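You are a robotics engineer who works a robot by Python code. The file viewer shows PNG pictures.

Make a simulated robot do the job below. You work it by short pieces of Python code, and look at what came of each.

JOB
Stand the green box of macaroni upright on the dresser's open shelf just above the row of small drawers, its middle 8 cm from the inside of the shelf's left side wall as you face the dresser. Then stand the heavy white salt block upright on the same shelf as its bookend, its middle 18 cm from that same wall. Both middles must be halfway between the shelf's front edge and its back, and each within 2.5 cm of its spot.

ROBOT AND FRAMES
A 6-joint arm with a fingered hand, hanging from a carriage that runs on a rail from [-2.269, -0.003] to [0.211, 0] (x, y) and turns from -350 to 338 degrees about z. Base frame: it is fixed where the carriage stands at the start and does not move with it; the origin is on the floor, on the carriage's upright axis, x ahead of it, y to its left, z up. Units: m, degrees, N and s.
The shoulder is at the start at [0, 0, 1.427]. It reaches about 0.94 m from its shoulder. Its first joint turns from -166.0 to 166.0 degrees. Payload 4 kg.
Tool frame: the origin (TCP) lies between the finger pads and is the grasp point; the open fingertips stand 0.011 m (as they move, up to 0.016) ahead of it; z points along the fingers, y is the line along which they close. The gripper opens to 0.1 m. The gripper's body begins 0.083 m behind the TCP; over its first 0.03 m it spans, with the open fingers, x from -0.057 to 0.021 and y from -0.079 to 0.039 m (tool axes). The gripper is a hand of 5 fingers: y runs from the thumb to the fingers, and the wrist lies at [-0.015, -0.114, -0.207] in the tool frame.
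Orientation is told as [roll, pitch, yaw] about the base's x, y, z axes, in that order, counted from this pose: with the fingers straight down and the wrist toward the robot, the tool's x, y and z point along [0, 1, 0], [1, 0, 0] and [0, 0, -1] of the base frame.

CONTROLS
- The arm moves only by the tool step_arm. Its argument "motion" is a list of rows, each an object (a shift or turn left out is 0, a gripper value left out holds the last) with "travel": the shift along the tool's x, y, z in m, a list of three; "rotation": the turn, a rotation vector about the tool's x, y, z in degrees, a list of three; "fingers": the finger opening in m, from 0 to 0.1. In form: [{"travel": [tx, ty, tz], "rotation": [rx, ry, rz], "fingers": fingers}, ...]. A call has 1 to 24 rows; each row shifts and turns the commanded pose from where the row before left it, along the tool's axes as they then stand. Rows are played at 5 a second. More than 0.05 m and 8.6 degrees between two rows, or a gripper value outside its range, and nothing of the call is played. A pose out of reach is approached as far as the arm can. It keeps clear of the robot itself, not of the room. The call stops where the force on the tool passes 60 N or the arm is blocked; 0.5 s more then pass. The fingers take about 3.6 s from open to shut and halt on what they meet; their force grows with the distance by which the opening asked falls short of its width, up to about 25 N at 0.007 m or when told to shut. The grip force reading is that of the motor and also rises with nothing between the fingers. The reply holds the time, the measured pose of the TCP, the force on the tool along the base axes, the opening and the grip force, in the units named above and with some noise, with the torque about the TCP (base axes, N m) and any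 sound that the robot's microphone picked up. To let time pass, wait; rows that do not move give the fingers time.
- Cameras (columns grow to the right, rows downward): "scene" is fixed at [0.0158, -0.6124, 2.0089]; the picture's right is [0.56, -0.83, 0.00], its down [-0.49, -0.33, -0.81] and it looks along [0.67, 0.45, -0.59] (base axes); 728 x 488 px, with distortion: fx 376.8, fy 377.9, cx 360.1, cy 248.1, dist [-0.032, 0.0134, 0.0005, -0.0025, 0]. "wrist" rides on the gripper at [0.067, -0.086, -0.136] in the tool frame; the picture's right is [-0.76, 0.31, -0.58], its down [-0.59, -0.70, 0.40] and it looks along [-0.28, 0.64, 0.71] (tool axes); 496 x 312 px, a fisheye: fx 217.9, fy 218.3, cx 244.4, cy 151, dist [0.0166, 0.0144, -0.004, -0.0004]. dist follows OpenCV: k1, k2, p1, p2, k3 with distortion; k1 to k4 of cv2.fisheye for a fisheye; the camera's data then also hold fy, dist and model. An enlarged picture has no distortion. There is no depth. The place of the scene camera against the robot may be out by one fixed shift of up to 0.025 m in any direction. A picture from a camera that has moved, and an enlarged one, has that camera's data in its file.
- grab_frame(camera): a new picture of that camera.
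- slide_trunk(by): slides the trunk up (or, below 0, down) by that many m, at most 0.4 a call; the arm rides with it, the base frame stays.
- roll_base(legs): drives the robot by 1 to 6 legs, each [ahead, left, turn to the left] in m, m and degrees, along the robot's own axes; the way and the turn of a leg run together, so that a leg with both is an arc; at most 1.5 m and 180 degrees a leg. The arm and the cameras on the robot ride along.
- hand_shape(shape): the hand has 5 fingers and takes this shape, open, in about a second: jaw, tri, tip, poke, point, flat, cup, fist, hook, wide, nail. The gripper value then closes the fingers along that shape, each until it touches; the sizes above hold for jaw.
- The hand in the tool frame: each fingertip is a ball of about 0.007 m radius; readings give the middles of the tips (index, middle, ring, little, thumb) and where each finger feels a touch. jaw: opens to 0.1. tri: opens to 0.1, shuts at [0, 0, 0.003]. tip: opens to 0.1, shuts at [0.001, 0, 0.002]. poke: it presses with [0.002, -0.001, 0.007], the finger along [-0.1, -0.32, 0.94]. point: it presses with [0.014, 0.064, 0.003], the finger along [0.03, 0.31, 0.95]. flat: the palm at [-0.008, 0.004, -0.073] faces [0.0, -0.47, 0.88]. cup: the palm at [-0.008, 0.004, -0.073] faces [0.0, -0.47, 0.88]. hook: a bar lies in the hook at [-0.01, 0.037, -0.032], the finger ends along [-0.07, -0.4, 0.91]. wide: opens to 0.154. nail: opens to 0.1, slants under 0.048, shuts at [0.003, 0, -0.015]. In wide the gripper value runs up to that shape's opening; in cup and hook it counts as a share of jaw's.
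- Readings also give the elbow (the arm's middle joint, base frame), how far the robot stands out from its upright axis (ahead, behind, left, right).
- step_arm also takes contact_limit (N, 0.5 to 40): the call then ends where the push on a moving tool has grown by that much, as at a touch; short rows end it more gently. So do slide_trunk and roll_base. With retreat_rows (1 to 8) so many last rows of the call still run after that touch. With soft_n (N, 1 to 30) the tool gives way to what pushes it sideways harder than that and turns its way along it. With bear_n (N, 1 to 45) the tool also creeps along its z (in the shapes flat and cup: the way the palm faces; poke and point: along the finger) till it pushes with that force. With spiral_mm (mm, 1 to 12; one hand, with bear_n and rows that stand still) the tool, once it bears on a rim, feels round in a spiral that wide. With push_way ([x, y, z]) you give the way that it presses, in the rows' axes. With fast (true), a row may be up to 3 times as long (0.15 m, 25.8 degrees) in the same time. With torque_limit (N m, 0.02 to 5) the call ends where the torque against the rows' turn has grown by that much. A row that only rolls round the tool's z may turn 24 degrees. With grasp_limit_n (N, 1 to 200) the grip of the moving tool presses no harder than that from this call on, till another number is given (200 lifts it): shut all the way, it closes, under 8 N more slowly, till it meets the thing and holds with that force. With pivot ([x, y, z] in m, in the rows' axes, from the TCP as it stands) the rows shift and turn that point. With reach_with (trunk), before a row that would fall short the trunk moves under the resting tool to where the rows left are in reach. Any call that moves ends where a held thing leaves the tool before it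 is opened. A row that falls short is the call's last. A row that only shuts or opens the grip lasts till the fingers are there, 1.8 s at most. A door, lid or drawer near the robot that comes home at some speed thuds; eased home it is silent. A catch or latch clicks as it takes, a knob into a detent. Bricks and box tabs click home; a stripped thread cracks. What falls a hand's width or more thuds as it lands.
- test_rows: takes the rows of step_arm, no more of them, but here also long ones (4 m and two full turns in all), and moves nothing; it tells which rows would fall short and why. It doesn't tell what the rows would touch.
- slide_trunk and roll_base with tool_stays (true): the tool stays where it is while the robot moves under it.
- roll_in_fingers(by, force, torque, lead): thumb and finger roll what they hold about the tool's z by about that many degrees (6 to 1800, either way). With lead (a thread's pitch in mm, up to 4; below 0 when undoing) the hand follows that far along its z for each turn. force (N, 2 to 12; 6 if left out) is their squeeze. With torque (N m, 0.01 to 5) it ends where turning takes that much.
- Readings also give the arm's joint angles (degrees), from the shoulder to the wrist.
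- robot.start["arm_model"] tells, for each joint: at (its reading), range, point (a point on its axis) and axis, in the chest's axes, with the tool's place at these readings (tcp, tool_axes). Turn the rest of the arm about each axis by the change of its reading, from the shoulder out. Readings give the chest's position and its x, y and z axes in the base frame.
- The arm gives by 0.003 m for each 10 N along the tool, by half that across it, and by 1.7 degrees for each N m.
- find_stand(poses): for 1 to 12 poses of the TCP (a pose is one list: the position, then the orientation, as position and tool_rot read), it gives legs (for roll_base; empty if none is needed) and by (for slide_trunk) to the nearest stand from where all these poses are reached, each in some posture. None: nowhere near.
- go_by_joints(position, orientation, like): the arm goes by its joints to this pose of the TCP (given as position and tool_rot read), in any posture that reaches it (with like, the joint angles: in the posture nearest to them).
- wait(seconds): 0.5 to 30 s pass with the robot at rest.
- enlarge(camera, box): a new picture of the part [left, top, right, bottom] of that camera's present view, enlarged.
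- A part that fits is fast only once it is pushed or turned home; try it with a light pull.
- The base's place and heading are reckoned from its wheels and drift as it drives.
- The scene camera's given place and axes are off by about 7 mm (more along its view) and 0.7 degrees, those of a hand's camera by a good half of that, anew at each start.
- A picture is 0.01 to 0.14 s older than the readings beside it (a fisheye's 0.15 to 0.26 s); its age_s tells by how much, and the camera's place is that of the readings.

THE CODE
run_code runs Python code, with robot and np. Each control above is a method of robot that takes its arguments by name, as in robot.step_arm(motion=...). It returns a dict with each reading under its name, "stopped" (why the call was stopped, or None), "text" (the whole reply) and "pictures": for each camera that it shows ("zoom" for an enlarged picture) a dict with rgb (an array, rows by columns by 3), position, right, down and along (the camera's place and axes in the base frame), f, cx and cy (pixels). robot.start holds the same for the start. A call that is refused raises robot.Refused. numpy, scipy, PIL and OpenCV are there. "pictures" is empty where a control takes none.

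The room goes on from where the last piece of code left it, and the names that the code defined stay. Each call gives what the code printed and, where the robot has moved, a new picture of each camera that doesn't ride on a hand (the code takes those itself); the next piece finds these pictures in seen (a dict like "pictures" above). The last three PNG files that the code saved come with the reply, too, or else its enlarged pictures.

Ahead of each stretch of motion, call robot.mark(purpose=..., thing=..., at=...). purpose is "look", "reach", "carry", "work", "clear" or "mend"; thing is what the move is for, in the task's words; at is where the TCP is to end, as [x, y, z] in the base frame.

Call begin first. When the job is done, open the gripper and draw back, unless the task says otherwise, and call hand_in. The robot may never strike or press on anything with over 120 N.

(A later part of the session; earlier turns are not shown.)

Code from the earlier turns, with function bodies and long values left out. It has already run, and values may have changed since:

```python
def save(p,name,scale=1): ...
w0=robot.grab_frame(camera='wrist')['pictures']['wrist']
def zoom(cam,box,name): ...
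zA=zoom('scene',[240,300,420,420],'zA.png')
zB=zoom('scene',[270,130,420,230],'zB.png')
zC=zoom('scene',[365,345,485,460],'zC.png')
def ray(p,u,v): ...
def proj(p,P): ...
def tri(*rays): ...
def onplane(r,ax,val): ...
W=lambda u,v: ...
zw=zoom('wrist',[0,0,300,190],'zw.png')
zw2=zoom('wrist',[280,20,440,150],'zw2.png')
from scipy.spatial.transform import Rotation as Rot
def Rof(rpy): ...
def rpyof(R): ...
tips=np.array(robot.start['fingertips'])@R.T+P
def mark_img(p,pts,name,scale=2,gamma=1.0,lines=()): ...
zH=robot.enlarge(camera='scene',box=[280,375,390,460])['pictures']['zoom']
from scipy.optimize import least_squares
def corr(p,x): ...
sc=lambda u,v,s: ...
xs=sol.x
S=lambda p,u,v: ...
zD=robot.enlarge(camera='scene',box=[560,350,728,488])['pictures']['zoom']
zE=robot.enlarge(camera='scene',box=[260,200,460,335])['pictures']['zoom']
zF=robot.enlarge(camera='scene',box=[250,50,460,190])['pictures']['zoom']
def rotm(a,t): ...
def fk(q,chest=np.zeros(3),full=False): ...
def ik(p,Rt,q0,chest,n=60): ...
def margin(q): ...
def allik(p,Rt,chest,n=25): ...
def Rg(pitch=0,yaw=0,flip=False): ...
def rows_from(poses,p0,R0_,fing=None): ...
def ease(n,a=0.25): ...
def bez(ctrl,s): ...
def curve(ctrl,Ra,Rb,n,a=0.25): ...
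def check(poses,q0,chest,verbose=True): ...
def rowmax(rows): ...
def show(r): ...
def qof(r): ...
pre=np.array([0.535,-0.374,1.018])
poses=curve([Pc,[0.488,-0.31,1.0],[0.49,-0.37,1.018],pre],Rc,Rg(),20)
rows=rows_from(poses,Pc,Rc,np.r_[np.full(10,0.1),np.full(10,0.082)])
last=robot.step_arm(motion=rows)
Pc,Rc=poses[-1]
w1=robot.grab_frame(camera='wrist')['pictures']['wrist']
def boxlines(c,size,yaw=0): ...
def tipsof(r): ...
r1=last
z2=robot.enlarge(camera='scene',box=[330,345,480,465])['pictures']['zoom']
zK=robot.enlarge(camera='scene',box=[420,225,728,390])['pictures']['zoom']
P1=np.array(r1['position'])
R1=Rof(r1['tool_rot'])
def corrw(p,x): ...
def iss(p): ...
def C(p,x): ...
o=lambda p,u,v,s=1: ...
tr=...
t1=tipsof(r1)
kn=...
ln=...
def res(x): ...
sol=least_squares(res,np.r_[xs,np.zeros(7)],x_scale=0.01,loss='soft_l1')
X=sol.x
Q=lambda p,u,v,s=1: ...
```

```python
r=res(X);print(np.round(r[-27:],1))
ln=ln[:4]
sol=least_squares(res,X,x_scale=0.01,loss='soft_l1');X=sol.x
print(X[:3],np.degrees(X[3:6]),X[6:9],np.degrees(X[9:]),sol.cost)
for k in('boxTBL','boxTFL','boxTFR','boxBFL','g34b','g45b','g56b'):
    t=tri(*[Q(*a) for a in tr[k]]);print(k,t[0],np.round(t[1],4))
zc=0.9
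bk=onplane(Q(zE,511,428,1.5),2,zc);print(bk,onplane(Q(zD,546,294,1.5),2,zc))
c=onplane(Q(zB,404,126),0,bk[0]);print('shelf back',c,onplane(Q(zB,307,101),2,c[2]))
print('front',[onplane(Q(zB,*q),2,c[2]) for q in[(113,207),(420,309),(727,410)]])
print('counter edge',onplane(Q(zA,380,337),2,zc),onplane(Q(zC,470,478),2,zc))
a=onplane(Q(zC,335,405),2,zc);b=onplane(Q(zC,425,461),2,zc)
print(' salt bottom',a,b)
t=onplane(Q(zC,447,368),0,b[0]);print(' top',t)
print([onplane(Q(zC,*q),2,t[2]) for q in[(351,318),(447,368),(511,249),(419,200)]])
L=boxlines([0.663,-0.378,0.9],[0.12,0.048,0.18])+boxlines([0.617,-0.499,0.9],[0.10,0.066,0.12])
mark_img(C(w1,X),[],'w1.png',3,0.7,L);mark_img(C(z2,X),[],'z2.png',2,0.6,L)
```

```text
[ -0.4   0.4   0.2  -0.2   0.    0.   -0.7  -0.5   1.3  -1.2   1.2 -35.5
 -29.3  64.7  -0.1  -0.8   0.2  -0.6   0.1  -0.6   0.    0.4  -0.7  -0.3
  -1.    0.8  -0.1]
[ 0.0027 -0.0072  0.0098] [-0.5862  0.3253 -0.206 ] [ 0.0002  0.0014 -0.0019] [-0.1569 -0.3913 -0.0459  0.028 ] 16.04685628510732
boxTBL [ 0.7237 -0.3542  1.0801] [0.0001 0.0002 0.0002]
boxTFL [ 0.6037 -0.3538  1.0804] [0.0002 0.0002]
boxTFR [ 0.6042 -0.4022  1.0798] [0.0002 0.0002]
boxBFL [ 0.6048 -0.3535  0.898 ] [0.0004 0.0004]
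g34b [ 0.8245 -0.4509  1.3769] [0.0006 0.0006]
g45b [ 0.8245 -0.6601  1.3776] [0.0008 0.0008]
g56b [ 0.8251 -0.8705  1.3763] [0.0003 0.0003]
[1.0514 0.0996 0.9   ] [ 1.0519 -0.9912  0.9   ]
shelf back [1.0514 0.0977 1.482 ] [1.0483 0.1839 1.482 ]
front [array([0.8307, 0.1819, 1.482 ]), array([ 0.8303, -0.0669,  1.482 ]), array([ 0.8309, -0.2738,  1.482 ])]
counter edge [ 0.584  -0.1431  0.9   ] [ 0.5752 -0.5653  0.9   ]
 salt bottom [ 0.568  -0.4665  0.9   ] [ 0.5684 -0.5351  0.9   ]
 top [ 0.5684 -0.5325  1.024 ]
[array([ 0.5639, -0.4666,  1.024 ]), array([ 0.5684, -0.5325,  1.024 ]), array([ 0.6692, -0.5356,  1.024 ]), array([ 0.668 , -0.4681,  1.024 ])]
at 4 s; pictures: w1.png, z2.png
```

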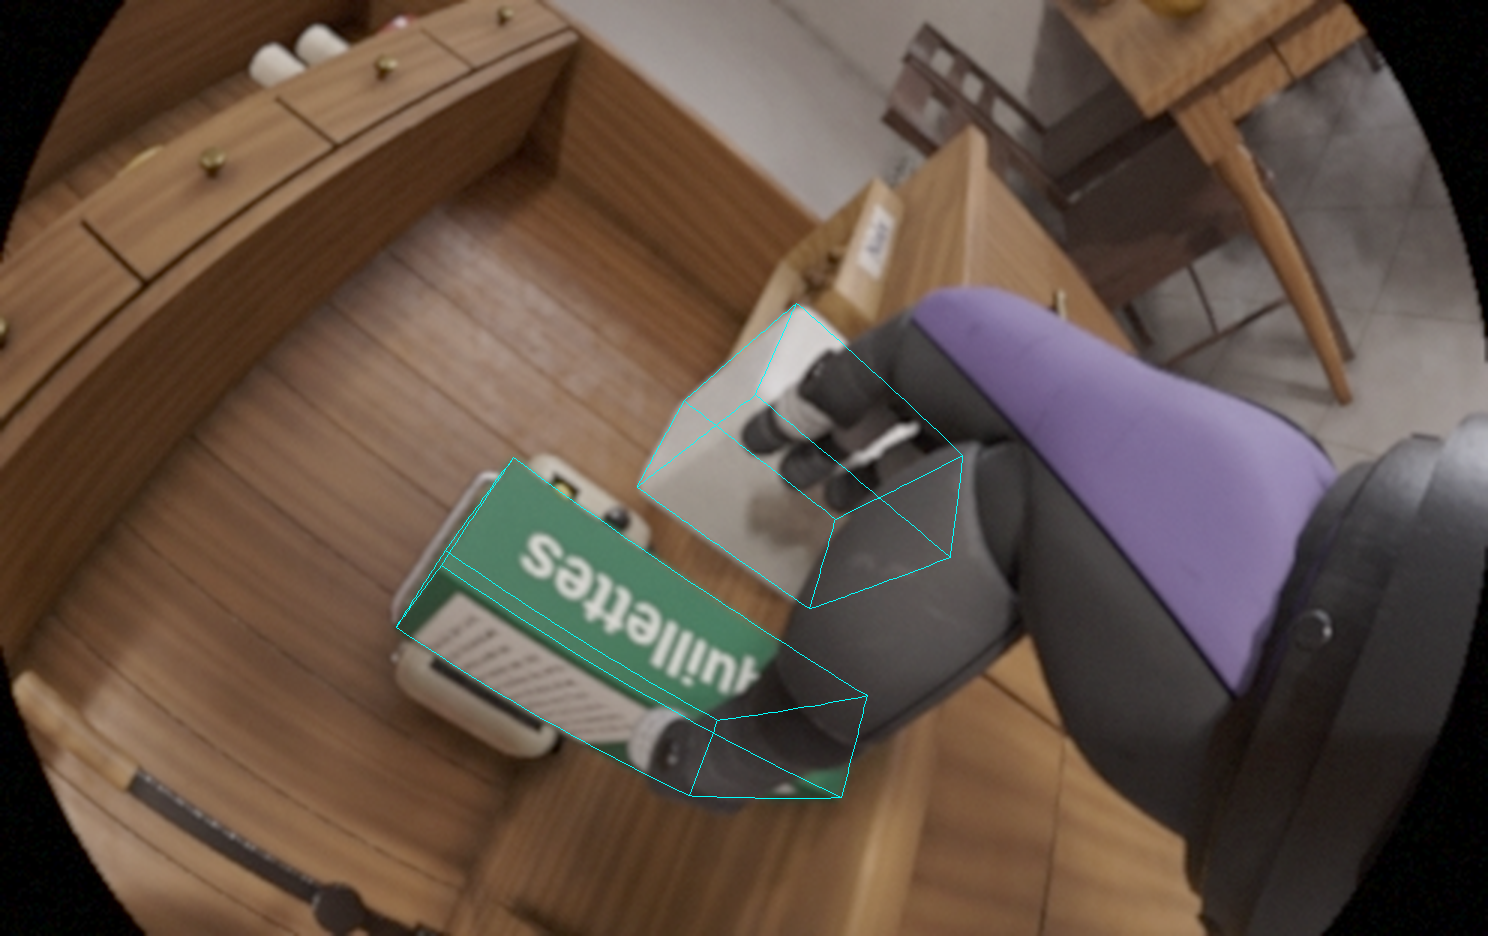

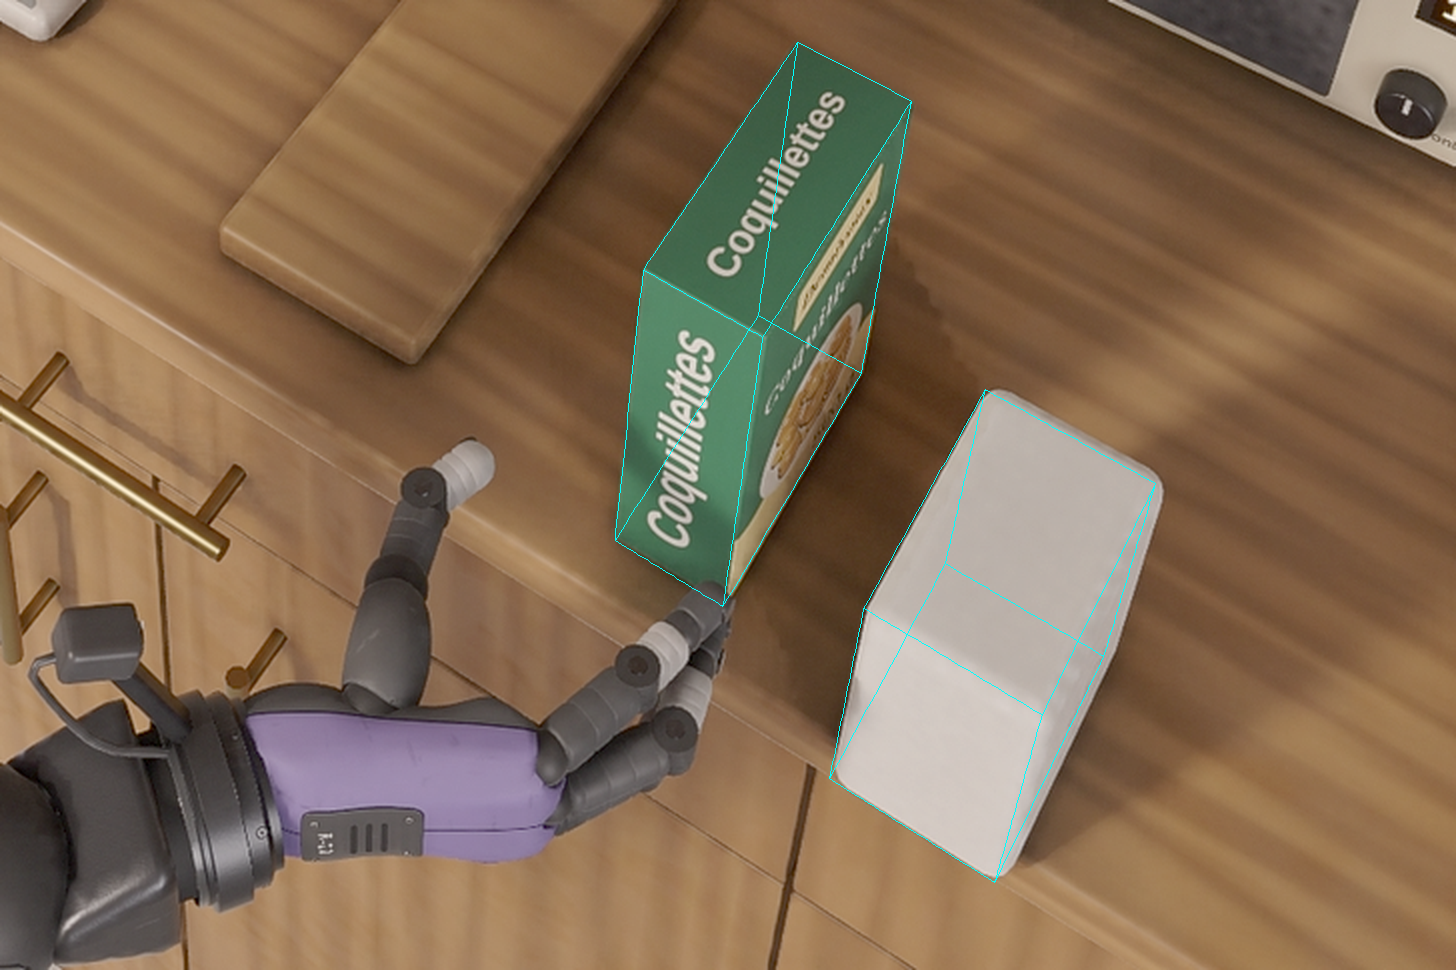

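```python
g=np.array([0.646,-0.378,1.012])
poses=curve([Pc,[0.57,-0.379,1.014],[0.6,-0.379,1.012],g],Rc,Rg(0,4),8,0.3)
rows=rows_from(poses,Pc,Rc)+[{'fingers':0.0},{},{}]
last=robot.step_arm(motion=rows,grasp_limit_n=20);show(last)
Pc,Rc=poses[-1]
w2=robot.grab_frame(camera='wrist')['pictures']['wrist']
z3=robot.enlarge(camera='scene',box=[345,335,480,455])['pictures']['zoom']
mark_img(C(w2,X),tipsof(last),'w2.png',3,0.7,L);mark_img(C(z3,X),tipsof(last),'z3.png',2,0.6,L)
```

```text
clock: 8.7
position: [0.6468, -0.3778, 1.0116]
tool_rot: [90.2, -0.3, -86.4]
force: [-0.1, -0.5, 0.2]
mean force: [-0.28, -0.37, 0.31]
moment: [-0.08, -0.01, -0.01]
gripper_width: 0.0406
grip_force: 20.3
shape: jaw
fingertips: [[0.0058, 0.0277, 0.0039], [-0.0109, 0.0285, 0.0036], [-0.0279, 0.0283, 0.0], [-0.0425, 0.0325, -0.012], [0.0003, -0.0304, 0.003]]
touch: [[0.0067, 0.0233, 0.0044], [-0.011, 0.0229, 0.0039], [-0.0283, 0.0236, 0.0011], [-0.0453, 0.0185, -0.0431], [-0.0001, -0.0248, 0.0026]]
joint angles: [32.6, 27.7, 0.0, 47.6, 0.8, 15.0, 90.1]
elbow: [0.1751, -0.1088, 1.1144]
joints allow a turn about the tool's z of: [80.0, -20.0]
trunk travel left (down, up): [-0.54, 0.06]
robot x, y, heading: [-0.0012, -0.0018, 0.1]
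stands out: [0.661, 0.098, 0.098, 0.44]
chest position: [0.0005, 0.0007, 1.4274]
chest axes: [[1.0, 0.0, 0.0], [0.0, 1.0, 0.0], [0.0, 0.0, 1.0]]
at 9 s; pictures: scene, w2.png, z3.png
```

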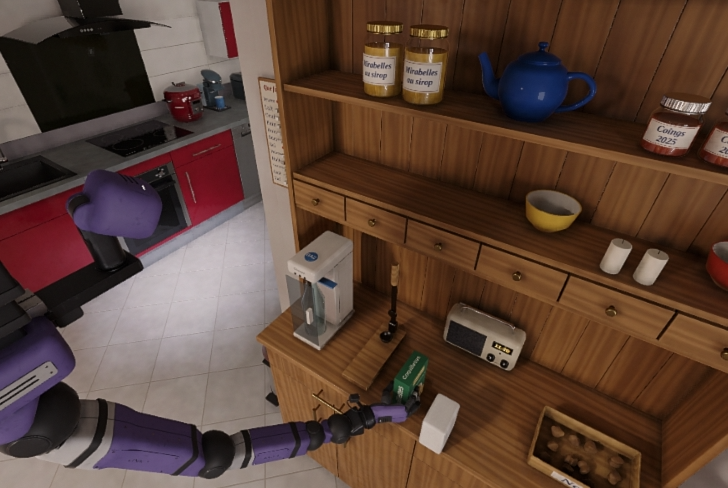

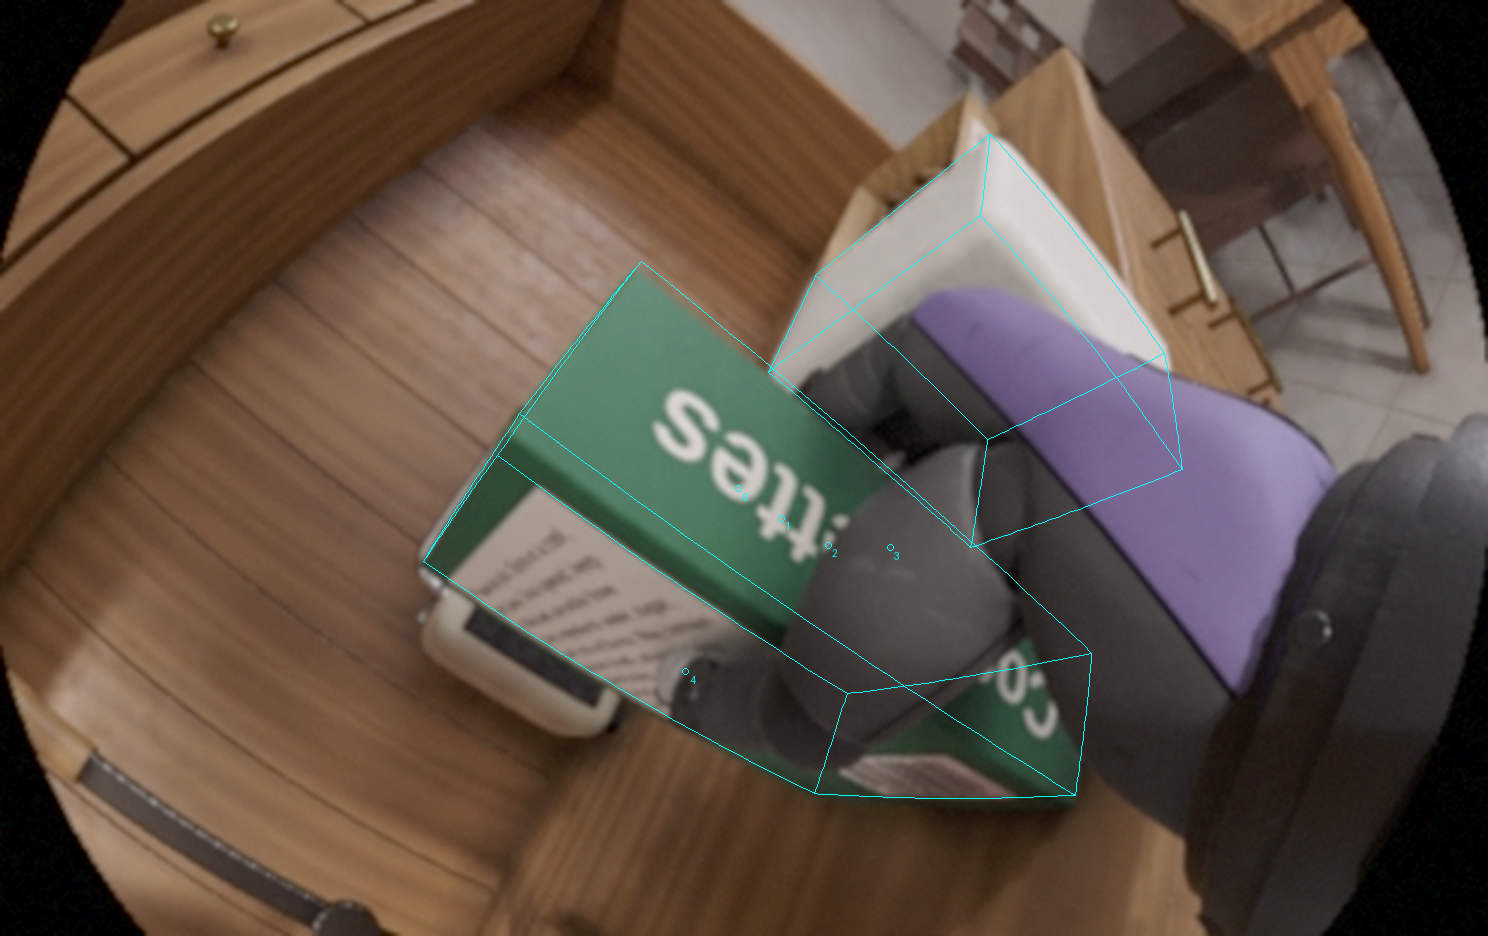

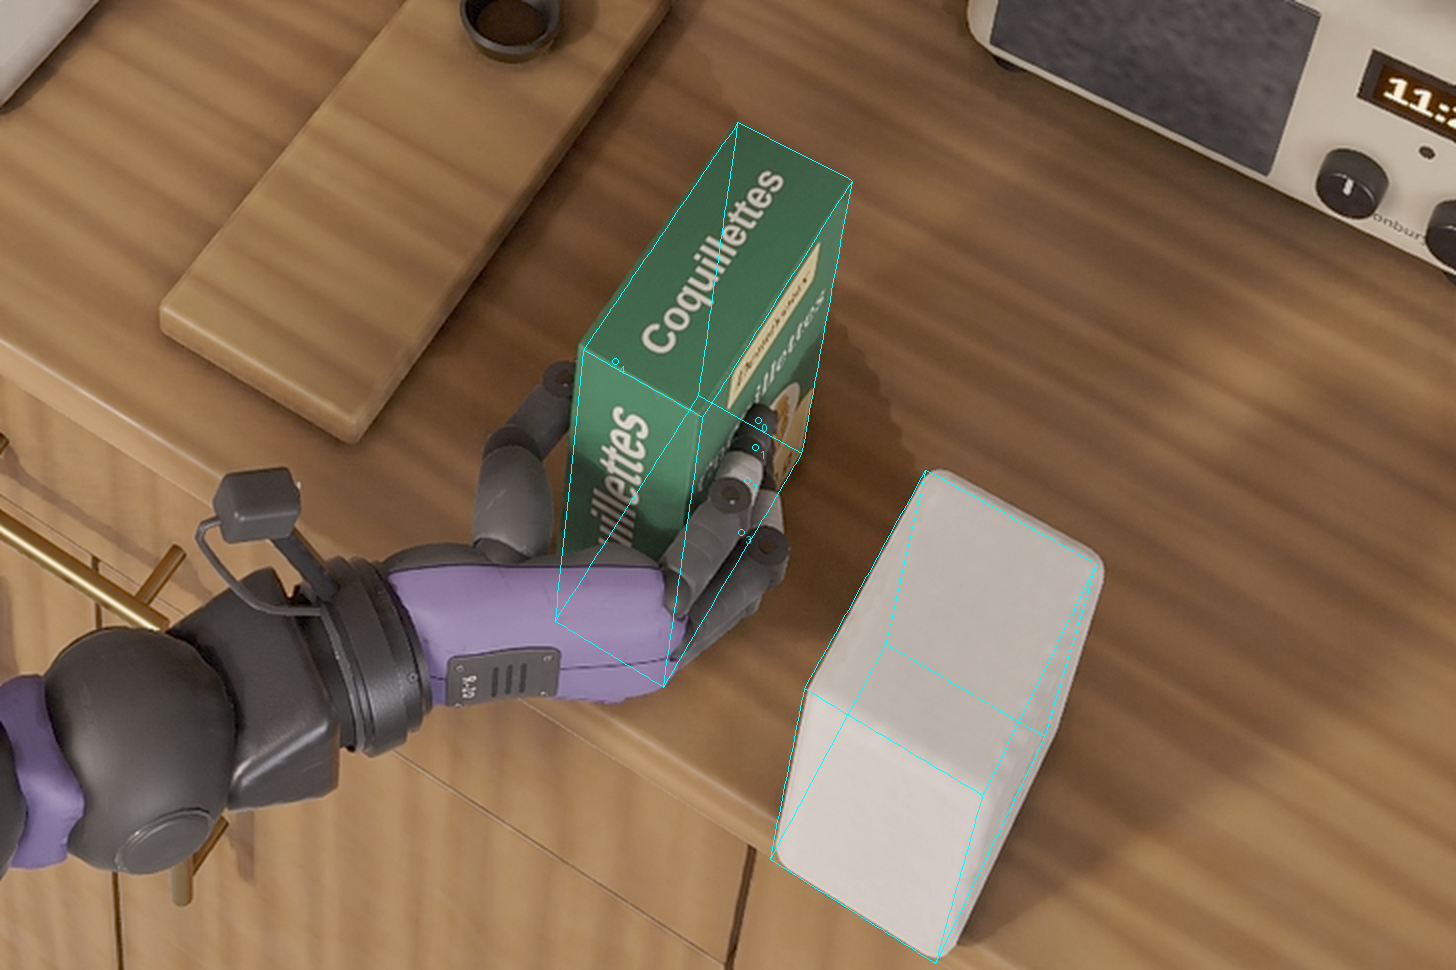

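```python
rg=last
up=np.array([0.655,0.075,1.62])
poses=curve([Pc,[0.646,-0.378,1.35],[0.655,-0.33,1.62],up],Rc,Rg(0,8),24,0.2)
q=check(poses,qof(last),np.array(last['chest position']))
rows=rows_from(poses,Pc,Rc);print(rowmax(rows))
print(robot.test_rows(motion=rows)['text'])
for cx in(0.13,0.14):
  check([(np.array(p),Rg(0,y)) for p,y in[([0.85,0.09,1.62],6),([0.923,0.102,1.61],5),([0.923,0.102,1.59],5),([0.8,0.1,1.6],5),([0.78,0.09,1.6],8),([0.72,-0.05,1.58],10)]],q,np.array([cx,0,1.4274]))
```

```text
[ 0.646 -0.378  1.017] [33 27 49  0 14 90] m 47 e 0.0 s 0.074 elb [ 0.17 -0.11  1.11] w [ 0.37 -0.24  1.02] [ 0.43 -0.28  1.  ]
[ 0.646 -0.378  1.031] [33 26 54  0 10 90] m 52 e 0.0 s 0.081 elb [ 0.17 -0.11  1.11] w [ 0.37 -0.24  1.03] [ 0.43 -0.28  1.02]
[ 0.646 -0.378  1.055] [33 25 60  0  5 90] m 58 e 0.0 s 0.092 elb [ 0.16 -0.1   1.11] w [ 0.37 -0.24  1.05] [ 0.43 -0.28  1.04]
[ 0.646 -0.377  1.089] [33 24 67  0 -1 90] m 65 e 0.0 s 0.104 elb [ 0.16 -0.1   1.1 ] w [ 0.37 -0.24  1.07] [ 0.43 -0.28  1.07]
[ 0.646 -0.375  1.131] [33 24 75 -1 -9 90] m 72 e 0.0 s 0.116 elb [ 0.15 -0.1   1.1 ] w [ 0.37 -0.24  1.1 ] [ 0.43 -0.28  1.12]
[ 0.647 -0.372  1.177] [ 33  24  82  -1 -17  90] m 65 e 0.0 s 0.125 elb [ 0.16 -0.1   1.1 ] w [ 0.37 -0.24  1.14] [ 0.43 -0.28  1.16]
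[ 0.647 -0.368  1.223] [ 32  26  88   0 -24  90] m 59 e 0.0 s 0.121 elb [ 0.16 -0.1   1.11] w [ 0.37 -0.23  1.18] [ 0.43 -0.27  1.21]
[ 0.648 -0.361  1.268] [ 32  28  93   0 -31  90] m 54 e 0.0 s 0.109 elb [ 0.18 -0.11  1.12] w [ 0.37 -0.23  1.21] [ 0.43 -0.27  1.25]
[ 0.648 -0.352  1.313] [ 31  31  97   1 -38  89] m 50 e 0.0 s 0.095 elb [ 0.19 -0.11  1.13] w [ 0.38 -0.23  1.25] [ 0.43 -0.26  1.3 ]
[ 0.649 -0.34   1.358] [ 29  34 101   3 -44  88] m 46 e 0.0 s 0.081 elb [ 0.21 -0.12  1.14] w [ 0.39 -0.22  1.29] [ 0.43 -0.25  1.34]
[ 0.65  -0.324  1.401] [ 27  37 104   6 -51  85] m 43 e 0.0 s 0.067 elb [ 0.23 -0.12  1.16] w [ 0.39 -0.2   1.33] [ 0.43 -0.23  1.39]
[ 0.65  -0.304  1.442] [ 24  41 106  12 -57  80] m 41 e 0.0 s 0.053 elb [ 0.25 -0.11  1.17] w [ 0.4  -0.18  1.36] [ 0.43 -0.21  1.43]
[ 0.651 -0.279  1.48 ] [ 20  46 107  23 -61  69] m 40 e 0.0 s 0.043 elb [ 0.28 -0.1   1.2 ] w [ 0.41 -0.15  1.4 ] [ 0.43 -0.19  1.47]
[ 0.652 -0.248  1.515] [ 14  51 108  40 -63  53] m 39 e 0.0 s 0.04 elb [ 0.3  -0.07  1.22] w [ 0.42 -0.1   1.44] [ 0.43 -0.16  1.5 ]
[ 0.653 -0.213  1.544] [  8  57 107  58 -63  36] m 26 e 0.0 s 0.044 elb [ 0.33 -0.04  1.26] w [ 0.43 -0.06  1.49] [ 0.43 -0.12  1.53]
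[ 0.653 -0.174  1.569] [  2  63 106  71 -60  22] m 13 e 0.0 s 0.054 elb [ 0.35 -0.01  1.29] w [ 0.43 -0.01  1.53] [ 0.43 -0.09  1.55]
[ 0.654 -0.133  1.587] [ -4  67 105  78 -55  14] m 6 e 0.0 s 0.066 elb [0.36 0.03 1.31] w [0.43 0.03 1.56] [ 0.43 -0.04  1.57]
[ 0.654 -0.089  1.601] [-10  69 104  82 -50  10] m 2 e 0.0 s 0.078 elb [0.36 0.06 1.33] w [0.42 0.07 1.58] [ 0.43 -0.    1.59]
[ 0.655 -0.044  1.611] [-16  71 102  84 -44   9] m 0 e 0.0 s 0.091 elb [0.35 0.1  1.34] w [0.41 0.12 1.59] [0.43 0.04 1.6 ]
[ 0.655 -0.001  1.616] [-21  72 100  84 -39  10] m 0 e 0.0 s 0.103 elb [0.34 0.13 1.35] w [0.41 0.16 1.59] [0.43 0.08 1.6 ]
[0.655 0.032 1.619] [-25  73  98  84 -35  11] m 0 e 0.0 s 0.111 elb [0.33 0.16 1.35] w [0.4  0.19 1.6 ] [0.43 0.12 1.6 ]
[0.655 0.056 1.62 ] [-28  73  96  83 -33  12] m 1 e 0.0 s 0.117 elb [0.32 0.17 1.36] w [0.4  0.21 1.6 ] [0.43 0.14 1.6 ]
[0.655 0.07  1.62 ] [-29  74  95  83 -31  13] m 1 e 0.0 s 0.119 elb [0.32 0.18 1.36] w [0.39 0.22 1.6 ] [0.43 0.15 1.61]
[0.655 0.075 1.62 ] [-30  74  95  83 -31  13] m 1 e 0.0 s 0.12 elb [0.32 0.18 1.36] w [0.39 0.23 1.6 ] [0.43 0.16 1.61]
(np.float64(0.04592385594570255), np.float64(0.20833333333333495))
every row is in reach
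fingertips at the last pose, as now bent (base frame): [[0.663, 0.047, 1.625], [0.663, 0.047, 1.608], [0.659, 0.047, 1.591], [0.648, 0.04, 1.576], [0.654, 0.106, 1.619]]
[0.85 0.09 1.62] [-28  77  75  74 -27  31] m 10 e 0.0 s 0.11 elb [0.46 0.17 1.38] w [0.59 0.24 1.59] [0.63 0.18 1.61]
[0.923 0.102 1.61 ] [-26  85  48  65 -21  52] m 19 e 0.0 s 0.069 elb [0.47 0.16 1.43] w [0.65 0.25 1.57] [0.71 0.2  1.6 ]
[0.923 0.102 1.59 ] [-26  82  51  65 -21  52] m 19 e 0.0 s 0.074 elb [0.47 0.16 1.41] w [0.65 0.25 1.55] [0.71 0.2  1.58]
[0.8 0.1 1.6] [-32  72  88  81 -24  22] m 3 e 0.0 s 0.121 elb [0.44 0.2  1.35] w [0.54 0.26 1.57] [0.58 0.2  1.59]
[0.78 0.09 1.6 ] [-32  71  96  83 -28  15] m 1 e 0.0 s 0.121 elb [0.44 0.19 1.34] w [0.52 0.24 1.58] [0.56 0.17 1.59]
[ 0.72 -0.05  1.58] [-16  68 121  99 -46 -13] m -15 e 0.0 s 0.068 elb [0.47 0.1  1.32] w [0.47 0.1  1.58] [0.5  0.03 1.57]
[0.85 0.09 1.62] [-29  77  78  76 -27  29] m 8 e 0.0 s 0.113 elb [0.46 0.18 1.38] w [0.59 0.24 1.59] [0.63 0.18 1.61]
[0.923 0.102 1.61 ] [-26  83  53  66 -22  49] m 18 e 0.0 s 0.076 elb [0.47 0.16 1.42] w [0.66 0.25 1.57] [0.71 0.2  1.6 ]
[0.923 0.102 1.59 ] [-26  80  55  66 -22  49] m 18 e 0.0 s 0.08 elb [0.47 0.16 1.4 ] w [0.66 0.25 1.55] [0.71 0.2  1.58]
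[0.8 0.1 1.6] [-33  72  90  82 -24  19] m 2 e 0.0 s 0.122 elb [0.45 0.2  1.35] w [0.54 0.26 1.57] [0.58 0.2  1.59]
[0.78 0.09 1.6 ] [-32  71  99  84 -28  12] m 0 e 0.0 s 0.12 elb [0.45 0.19 1.34] w [0.52 0.24 1.58] [0.56 0.17 1.59]
[ 0.72 -0.05  1.58] [-17  69 123 102 -45 -17] m -18 e 0.0 s 0.067 elb [0.48 0.1  1.33] w [0.47 0.1  1.58] [0.5  0.03 1.57]
at 9 s; pictures: scene
```

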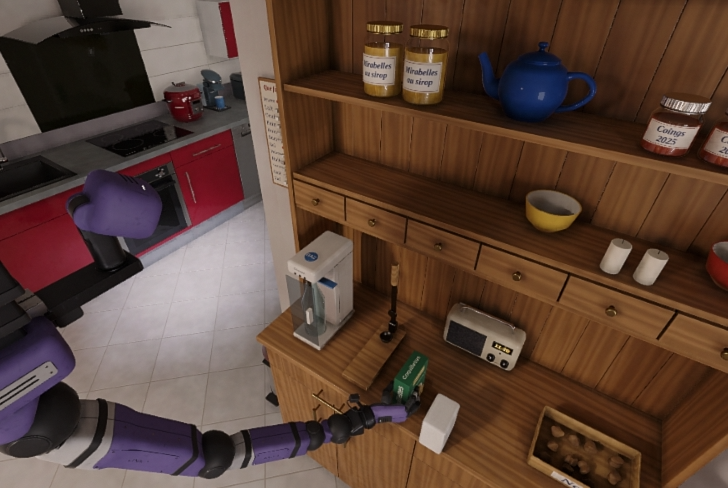

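```python
up=np.array([0.69,0.075,1.62])
poses=curve([Pc,[0.646,-0.378,1.35],[0.685,-0.33,1.62],up],Rc,Rg(0,9),24,0.2)
q=qof(last);ms=[]
for p_,R_ in poses:
    q,e,s=ik(p_,R_,q,np.array(last['chest position']));ms.append(round(margin(q)))
print(ms)
rows=rows_from(poses,Pc,Rc);print(rowmax(rows))
t=robot.test_rows(motion=rows)['text'];print(t)
assert 'every row is in reach' in t and min(ms)>=3
robot.mark(purpose='carry',thing='green box of macaroni',at=[0.923,0.102,1.594])
last=robot.step_arm(motion=rows);show(last)
Pc,Rc=poses[-1];r3=last
w3=robot.grab_frame(camera='wrist')['pictures']['wrist']
z4=robot.enlarge(camera='scene',box=[200,80,410,220])['pictures']['zoom']
SH=boxlines([0.94,-0.447,1.482],[0.22,1.26,0.252])
def held(Lw,ra,rb):
    Ra=Rof(ra['tool_rot']);Rb=Rof(rb['tool_rot']);f=lambda p:Rb@Ra.T@(p-np.array(ra['position']))+np.array(rb['position'])
    return [(f(a),f(b)) for a,b in Lw]
LB=boxlines([0.6635,-0.377,0.9],[0.12,0.048,0.18],-1)
mark_img(C(w3,X),[],'w3.png',3,0.7,SH+held(LB,rg,last));mark_img(C(z4,X),tipsof(last),'z4.png',2,0.6,SH+held(LB,rg,last))
```

```text
[47, 52, 58, 65, 72, 65, 60, 55, 51, 48, 46, 44, 43, 43, 35, 23, 15, 10, 8, 7, 6, 6, 6, 6]
(np.float64(0.04599145572515702), np.float64(0.260416666666668))
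every row is in reach
fingertips at the last pose, as now bent (base frame): [[0.699, 0.048, 1.625], [0.699, 0.048, 1.608], [0.695, 0.047, 1.591], [0.684, 0.04, 1.576], [0.689, 0.106, 1.619]]
clock: 14.1
position: [0.691, 0.0754, 1.6195]
tool_rot: [90.0, -0.1, -80.7]
force: [0.5, -0.2, -5.4]
moment: [-0.01, 0.12, 0.02]
gripper_width: 0.0412
grip_force: 19.9
shape: jaw
fingertips: [[0.0058, 0.0277, 0.0039], [-0.0109, 0.0285, 0.0036], [-0.0279, 0.0283, 0.0], [-0.0432, 0.0317, -0.0127], [0.0003, -0.0304, 0.003]]
touch: [[0.0061, 0.0228, 0.0036], [-0.0111, 0.0226, 0.0035], [-0.0274, 0.023, 0.0], [-0.0457, 0.0195, -0.044], [0.0002, -0.0264, 0.0027]]
joint angles: [-27.2, 74.4, 0.0, 87.2, 77.4, -32.9, 22.0]
elbow: [0.3237, 0.1706, 1.3636]
joints allow a turn about the tool's z of: [0.0, -180.0]
trunk travel left (down, up): [-0.54, 0.06]
robot x, y, heading: [-0.0012, -0.0018, 0.1]
stands out: [0.709, 0.096, 0.282, 0.095]
chest position: [0.0002, 0.0007, 1.4274]
chest axes: [[1.0, 0.0, -0.0004], [0.0, 1.0, 0.0], [0.0004, 0.0, 1.0]]
at 14 s; pictures: scene, w3.png, z4.png
```

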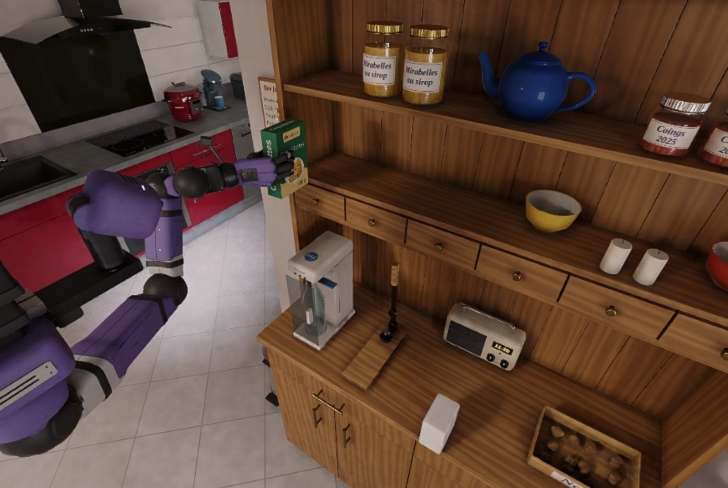

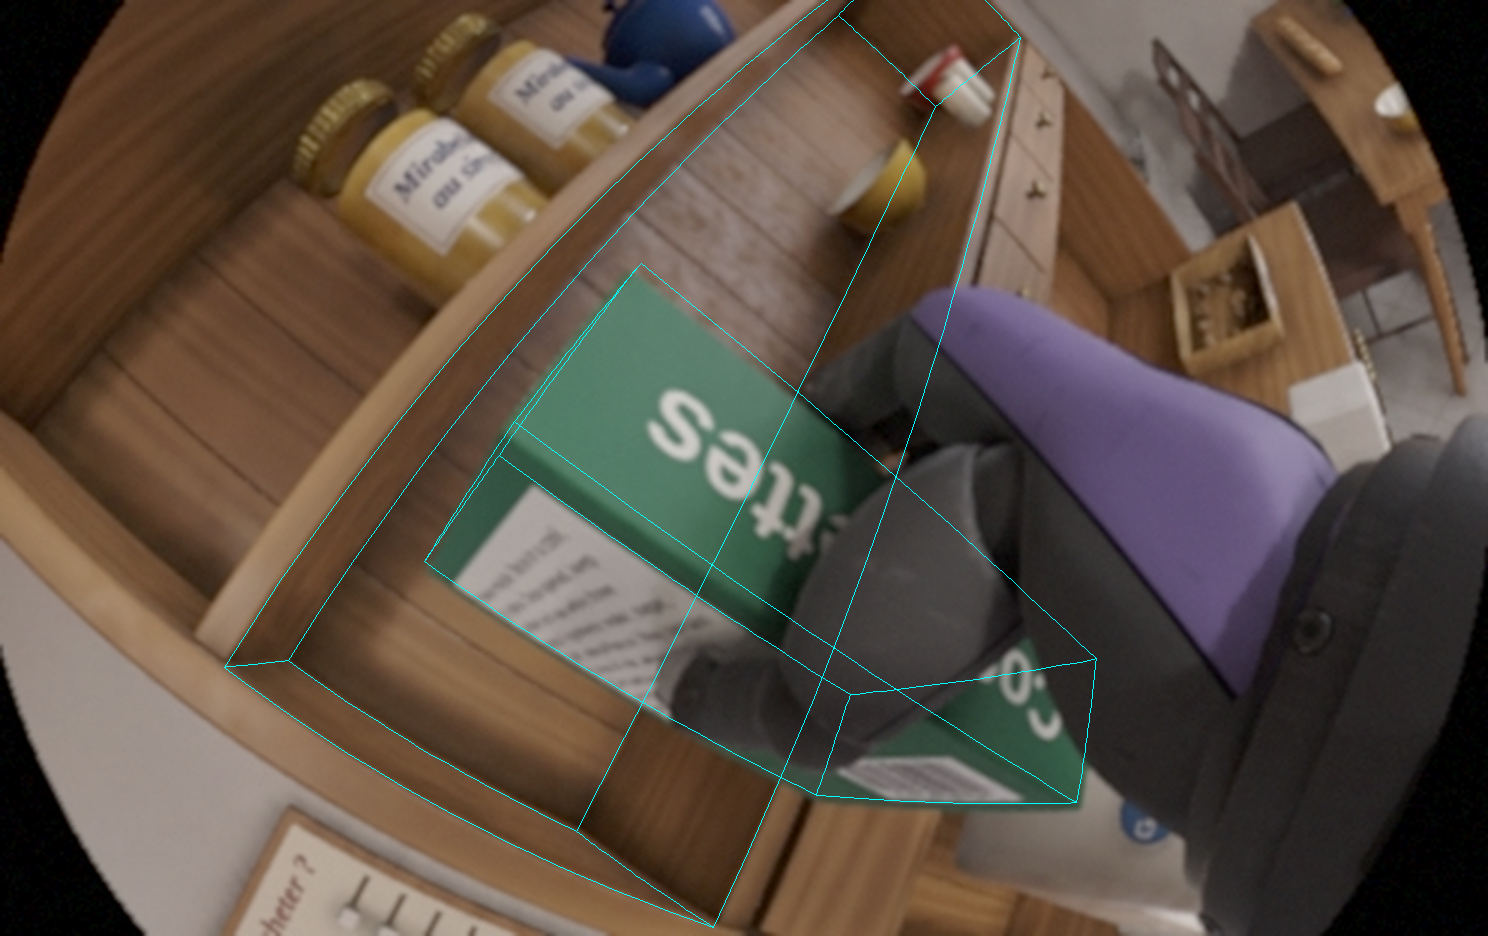

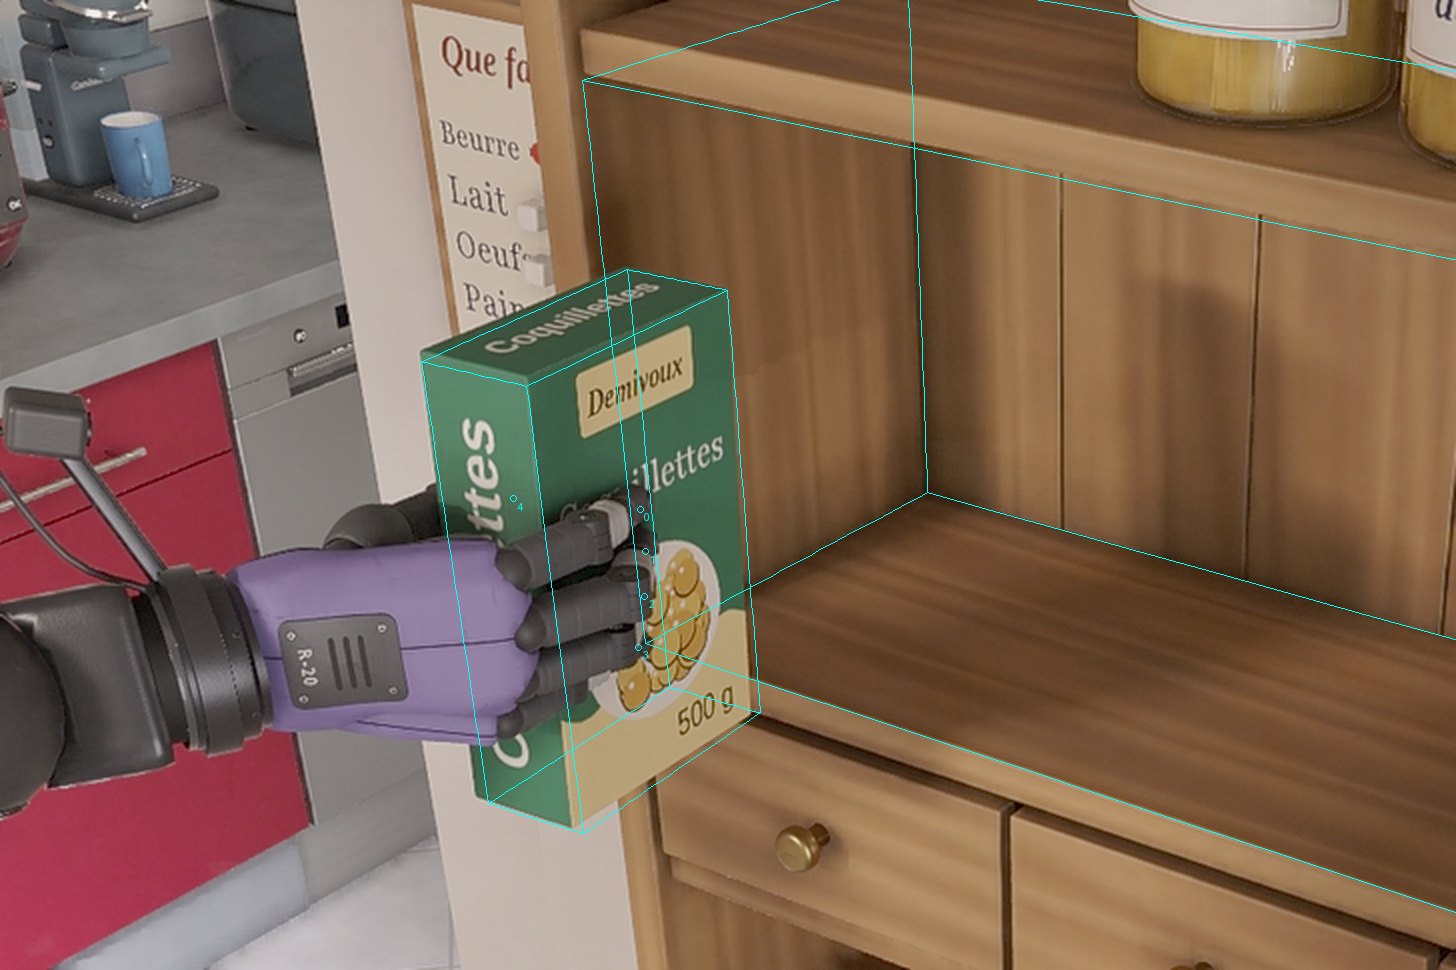

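```python
def fitbox(obs,size,c0,yaw0=0):
    def rs(x):
        Rb=Rot.from_euler('xyz',x[3:6],degrees=True).as_matrix();r=[]
        for sg,a in obs:
            Xp=x[:3]+Rb@(np.array(sg)*np.array(size)/2);oo,d=Q(*a);r+=list(np.cross(Xp-oo,d)*1000)
        return np.array(r)
    s=least_squares(rs,np.r_[c0,0,0,yaw0],x_scale=[.01]*3+[1]*3)
    return s.x,np.abs(s.fun).max()
print(fitbox([((-1,1,1),(z4,420,351,2)),((-1,-1,1),(z4,524,376,2)),((1,-1,1),(z4,727,289,2)),((1,1,1),(z4,627,268,2)),((-1,1,-1),(z4,476,795,2)),((-1,-1,-1),(z4,572,828,2)),((1,-1,-1),(z4,753,716,2)),((-1,-1,1),(w3,639,264,3)),((1,1,1),(w3,425,561,3)),((-1,1,-1),(w3,1078,808,3)),((-1,1,1),(w3,505,428,3))],[0.12,0.048,0.18],[0.71,0.075,1.6],4))
last=robot.roll_base(legs=[[0.12,0,0]],contact_limit=6);show(last)
r4=last
w4=robot.grab_frame(camera='wrist')['pictures']['wrist']
z5=robot.enlarge(camera='scene',box=[220,80,410,210])['pictures']['zoom']
mark_img(C(w4,X),[],'w4.png',3,0.7,SH+held(LB,rg,last));mark_img(C(z5,X),tipsof(last),'z5.png',2,0.6,SH+held(LB,rg,last))
```

```text
(array([0.7064, 0.0795, 1.5991, 0.7719, 1.2513, 4.1247]), np.float64(1.7147673589144032))
clock: 17.0
position: [0.8115, 0.0747, 1.6191]
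tool_rot: [90.0, -0.2, -80.7]
force: [0.7, -0.8, -5.3]
moment: [-0.02, 0.12, 0.02]
gripper_width: 0.0407
grip_force: 19.8
shape: jaw
fingertips: [[0.0058, 0.0277, 0.0039], [-0.0109, 0.0285, 0.0036], [-0.0272, 0.0278, 0.0012], [-0.0431, 0.0336, -0.0133], [0.0003, -0.0304, 0.003]]
touch: [[0.0064, 0.0222, 0.0038], [-0.0116, 0.0226, 0.0037], [-0.0267, 0.023, 0.0011], [-0.0457, 0.0191, -0.0428], [0.0, -0.0254, 0.003]]
joint angles: [-27.2, 74.4, 0.0, 87.2, 77.4, -33.0, 22.0]
elbow: [0.4466, 0.1649, 1.3642]
trunk travel left (down, up): [-0.54, 0.06]
robot x, y, heading: [0.1228, -0.004, 0.1]
stands out: [0.709, 0.095, 0.282, 0.095]
chest position: [0.1212, 0.0001, 1.4265]
chest axes: [[1.0, 0.0, -0.0002], [0.0, 1.0, 0.0], [0.0002, 0.0, 1.0]]
at 17 s; pictures: scene, w4.png, z5.png
```

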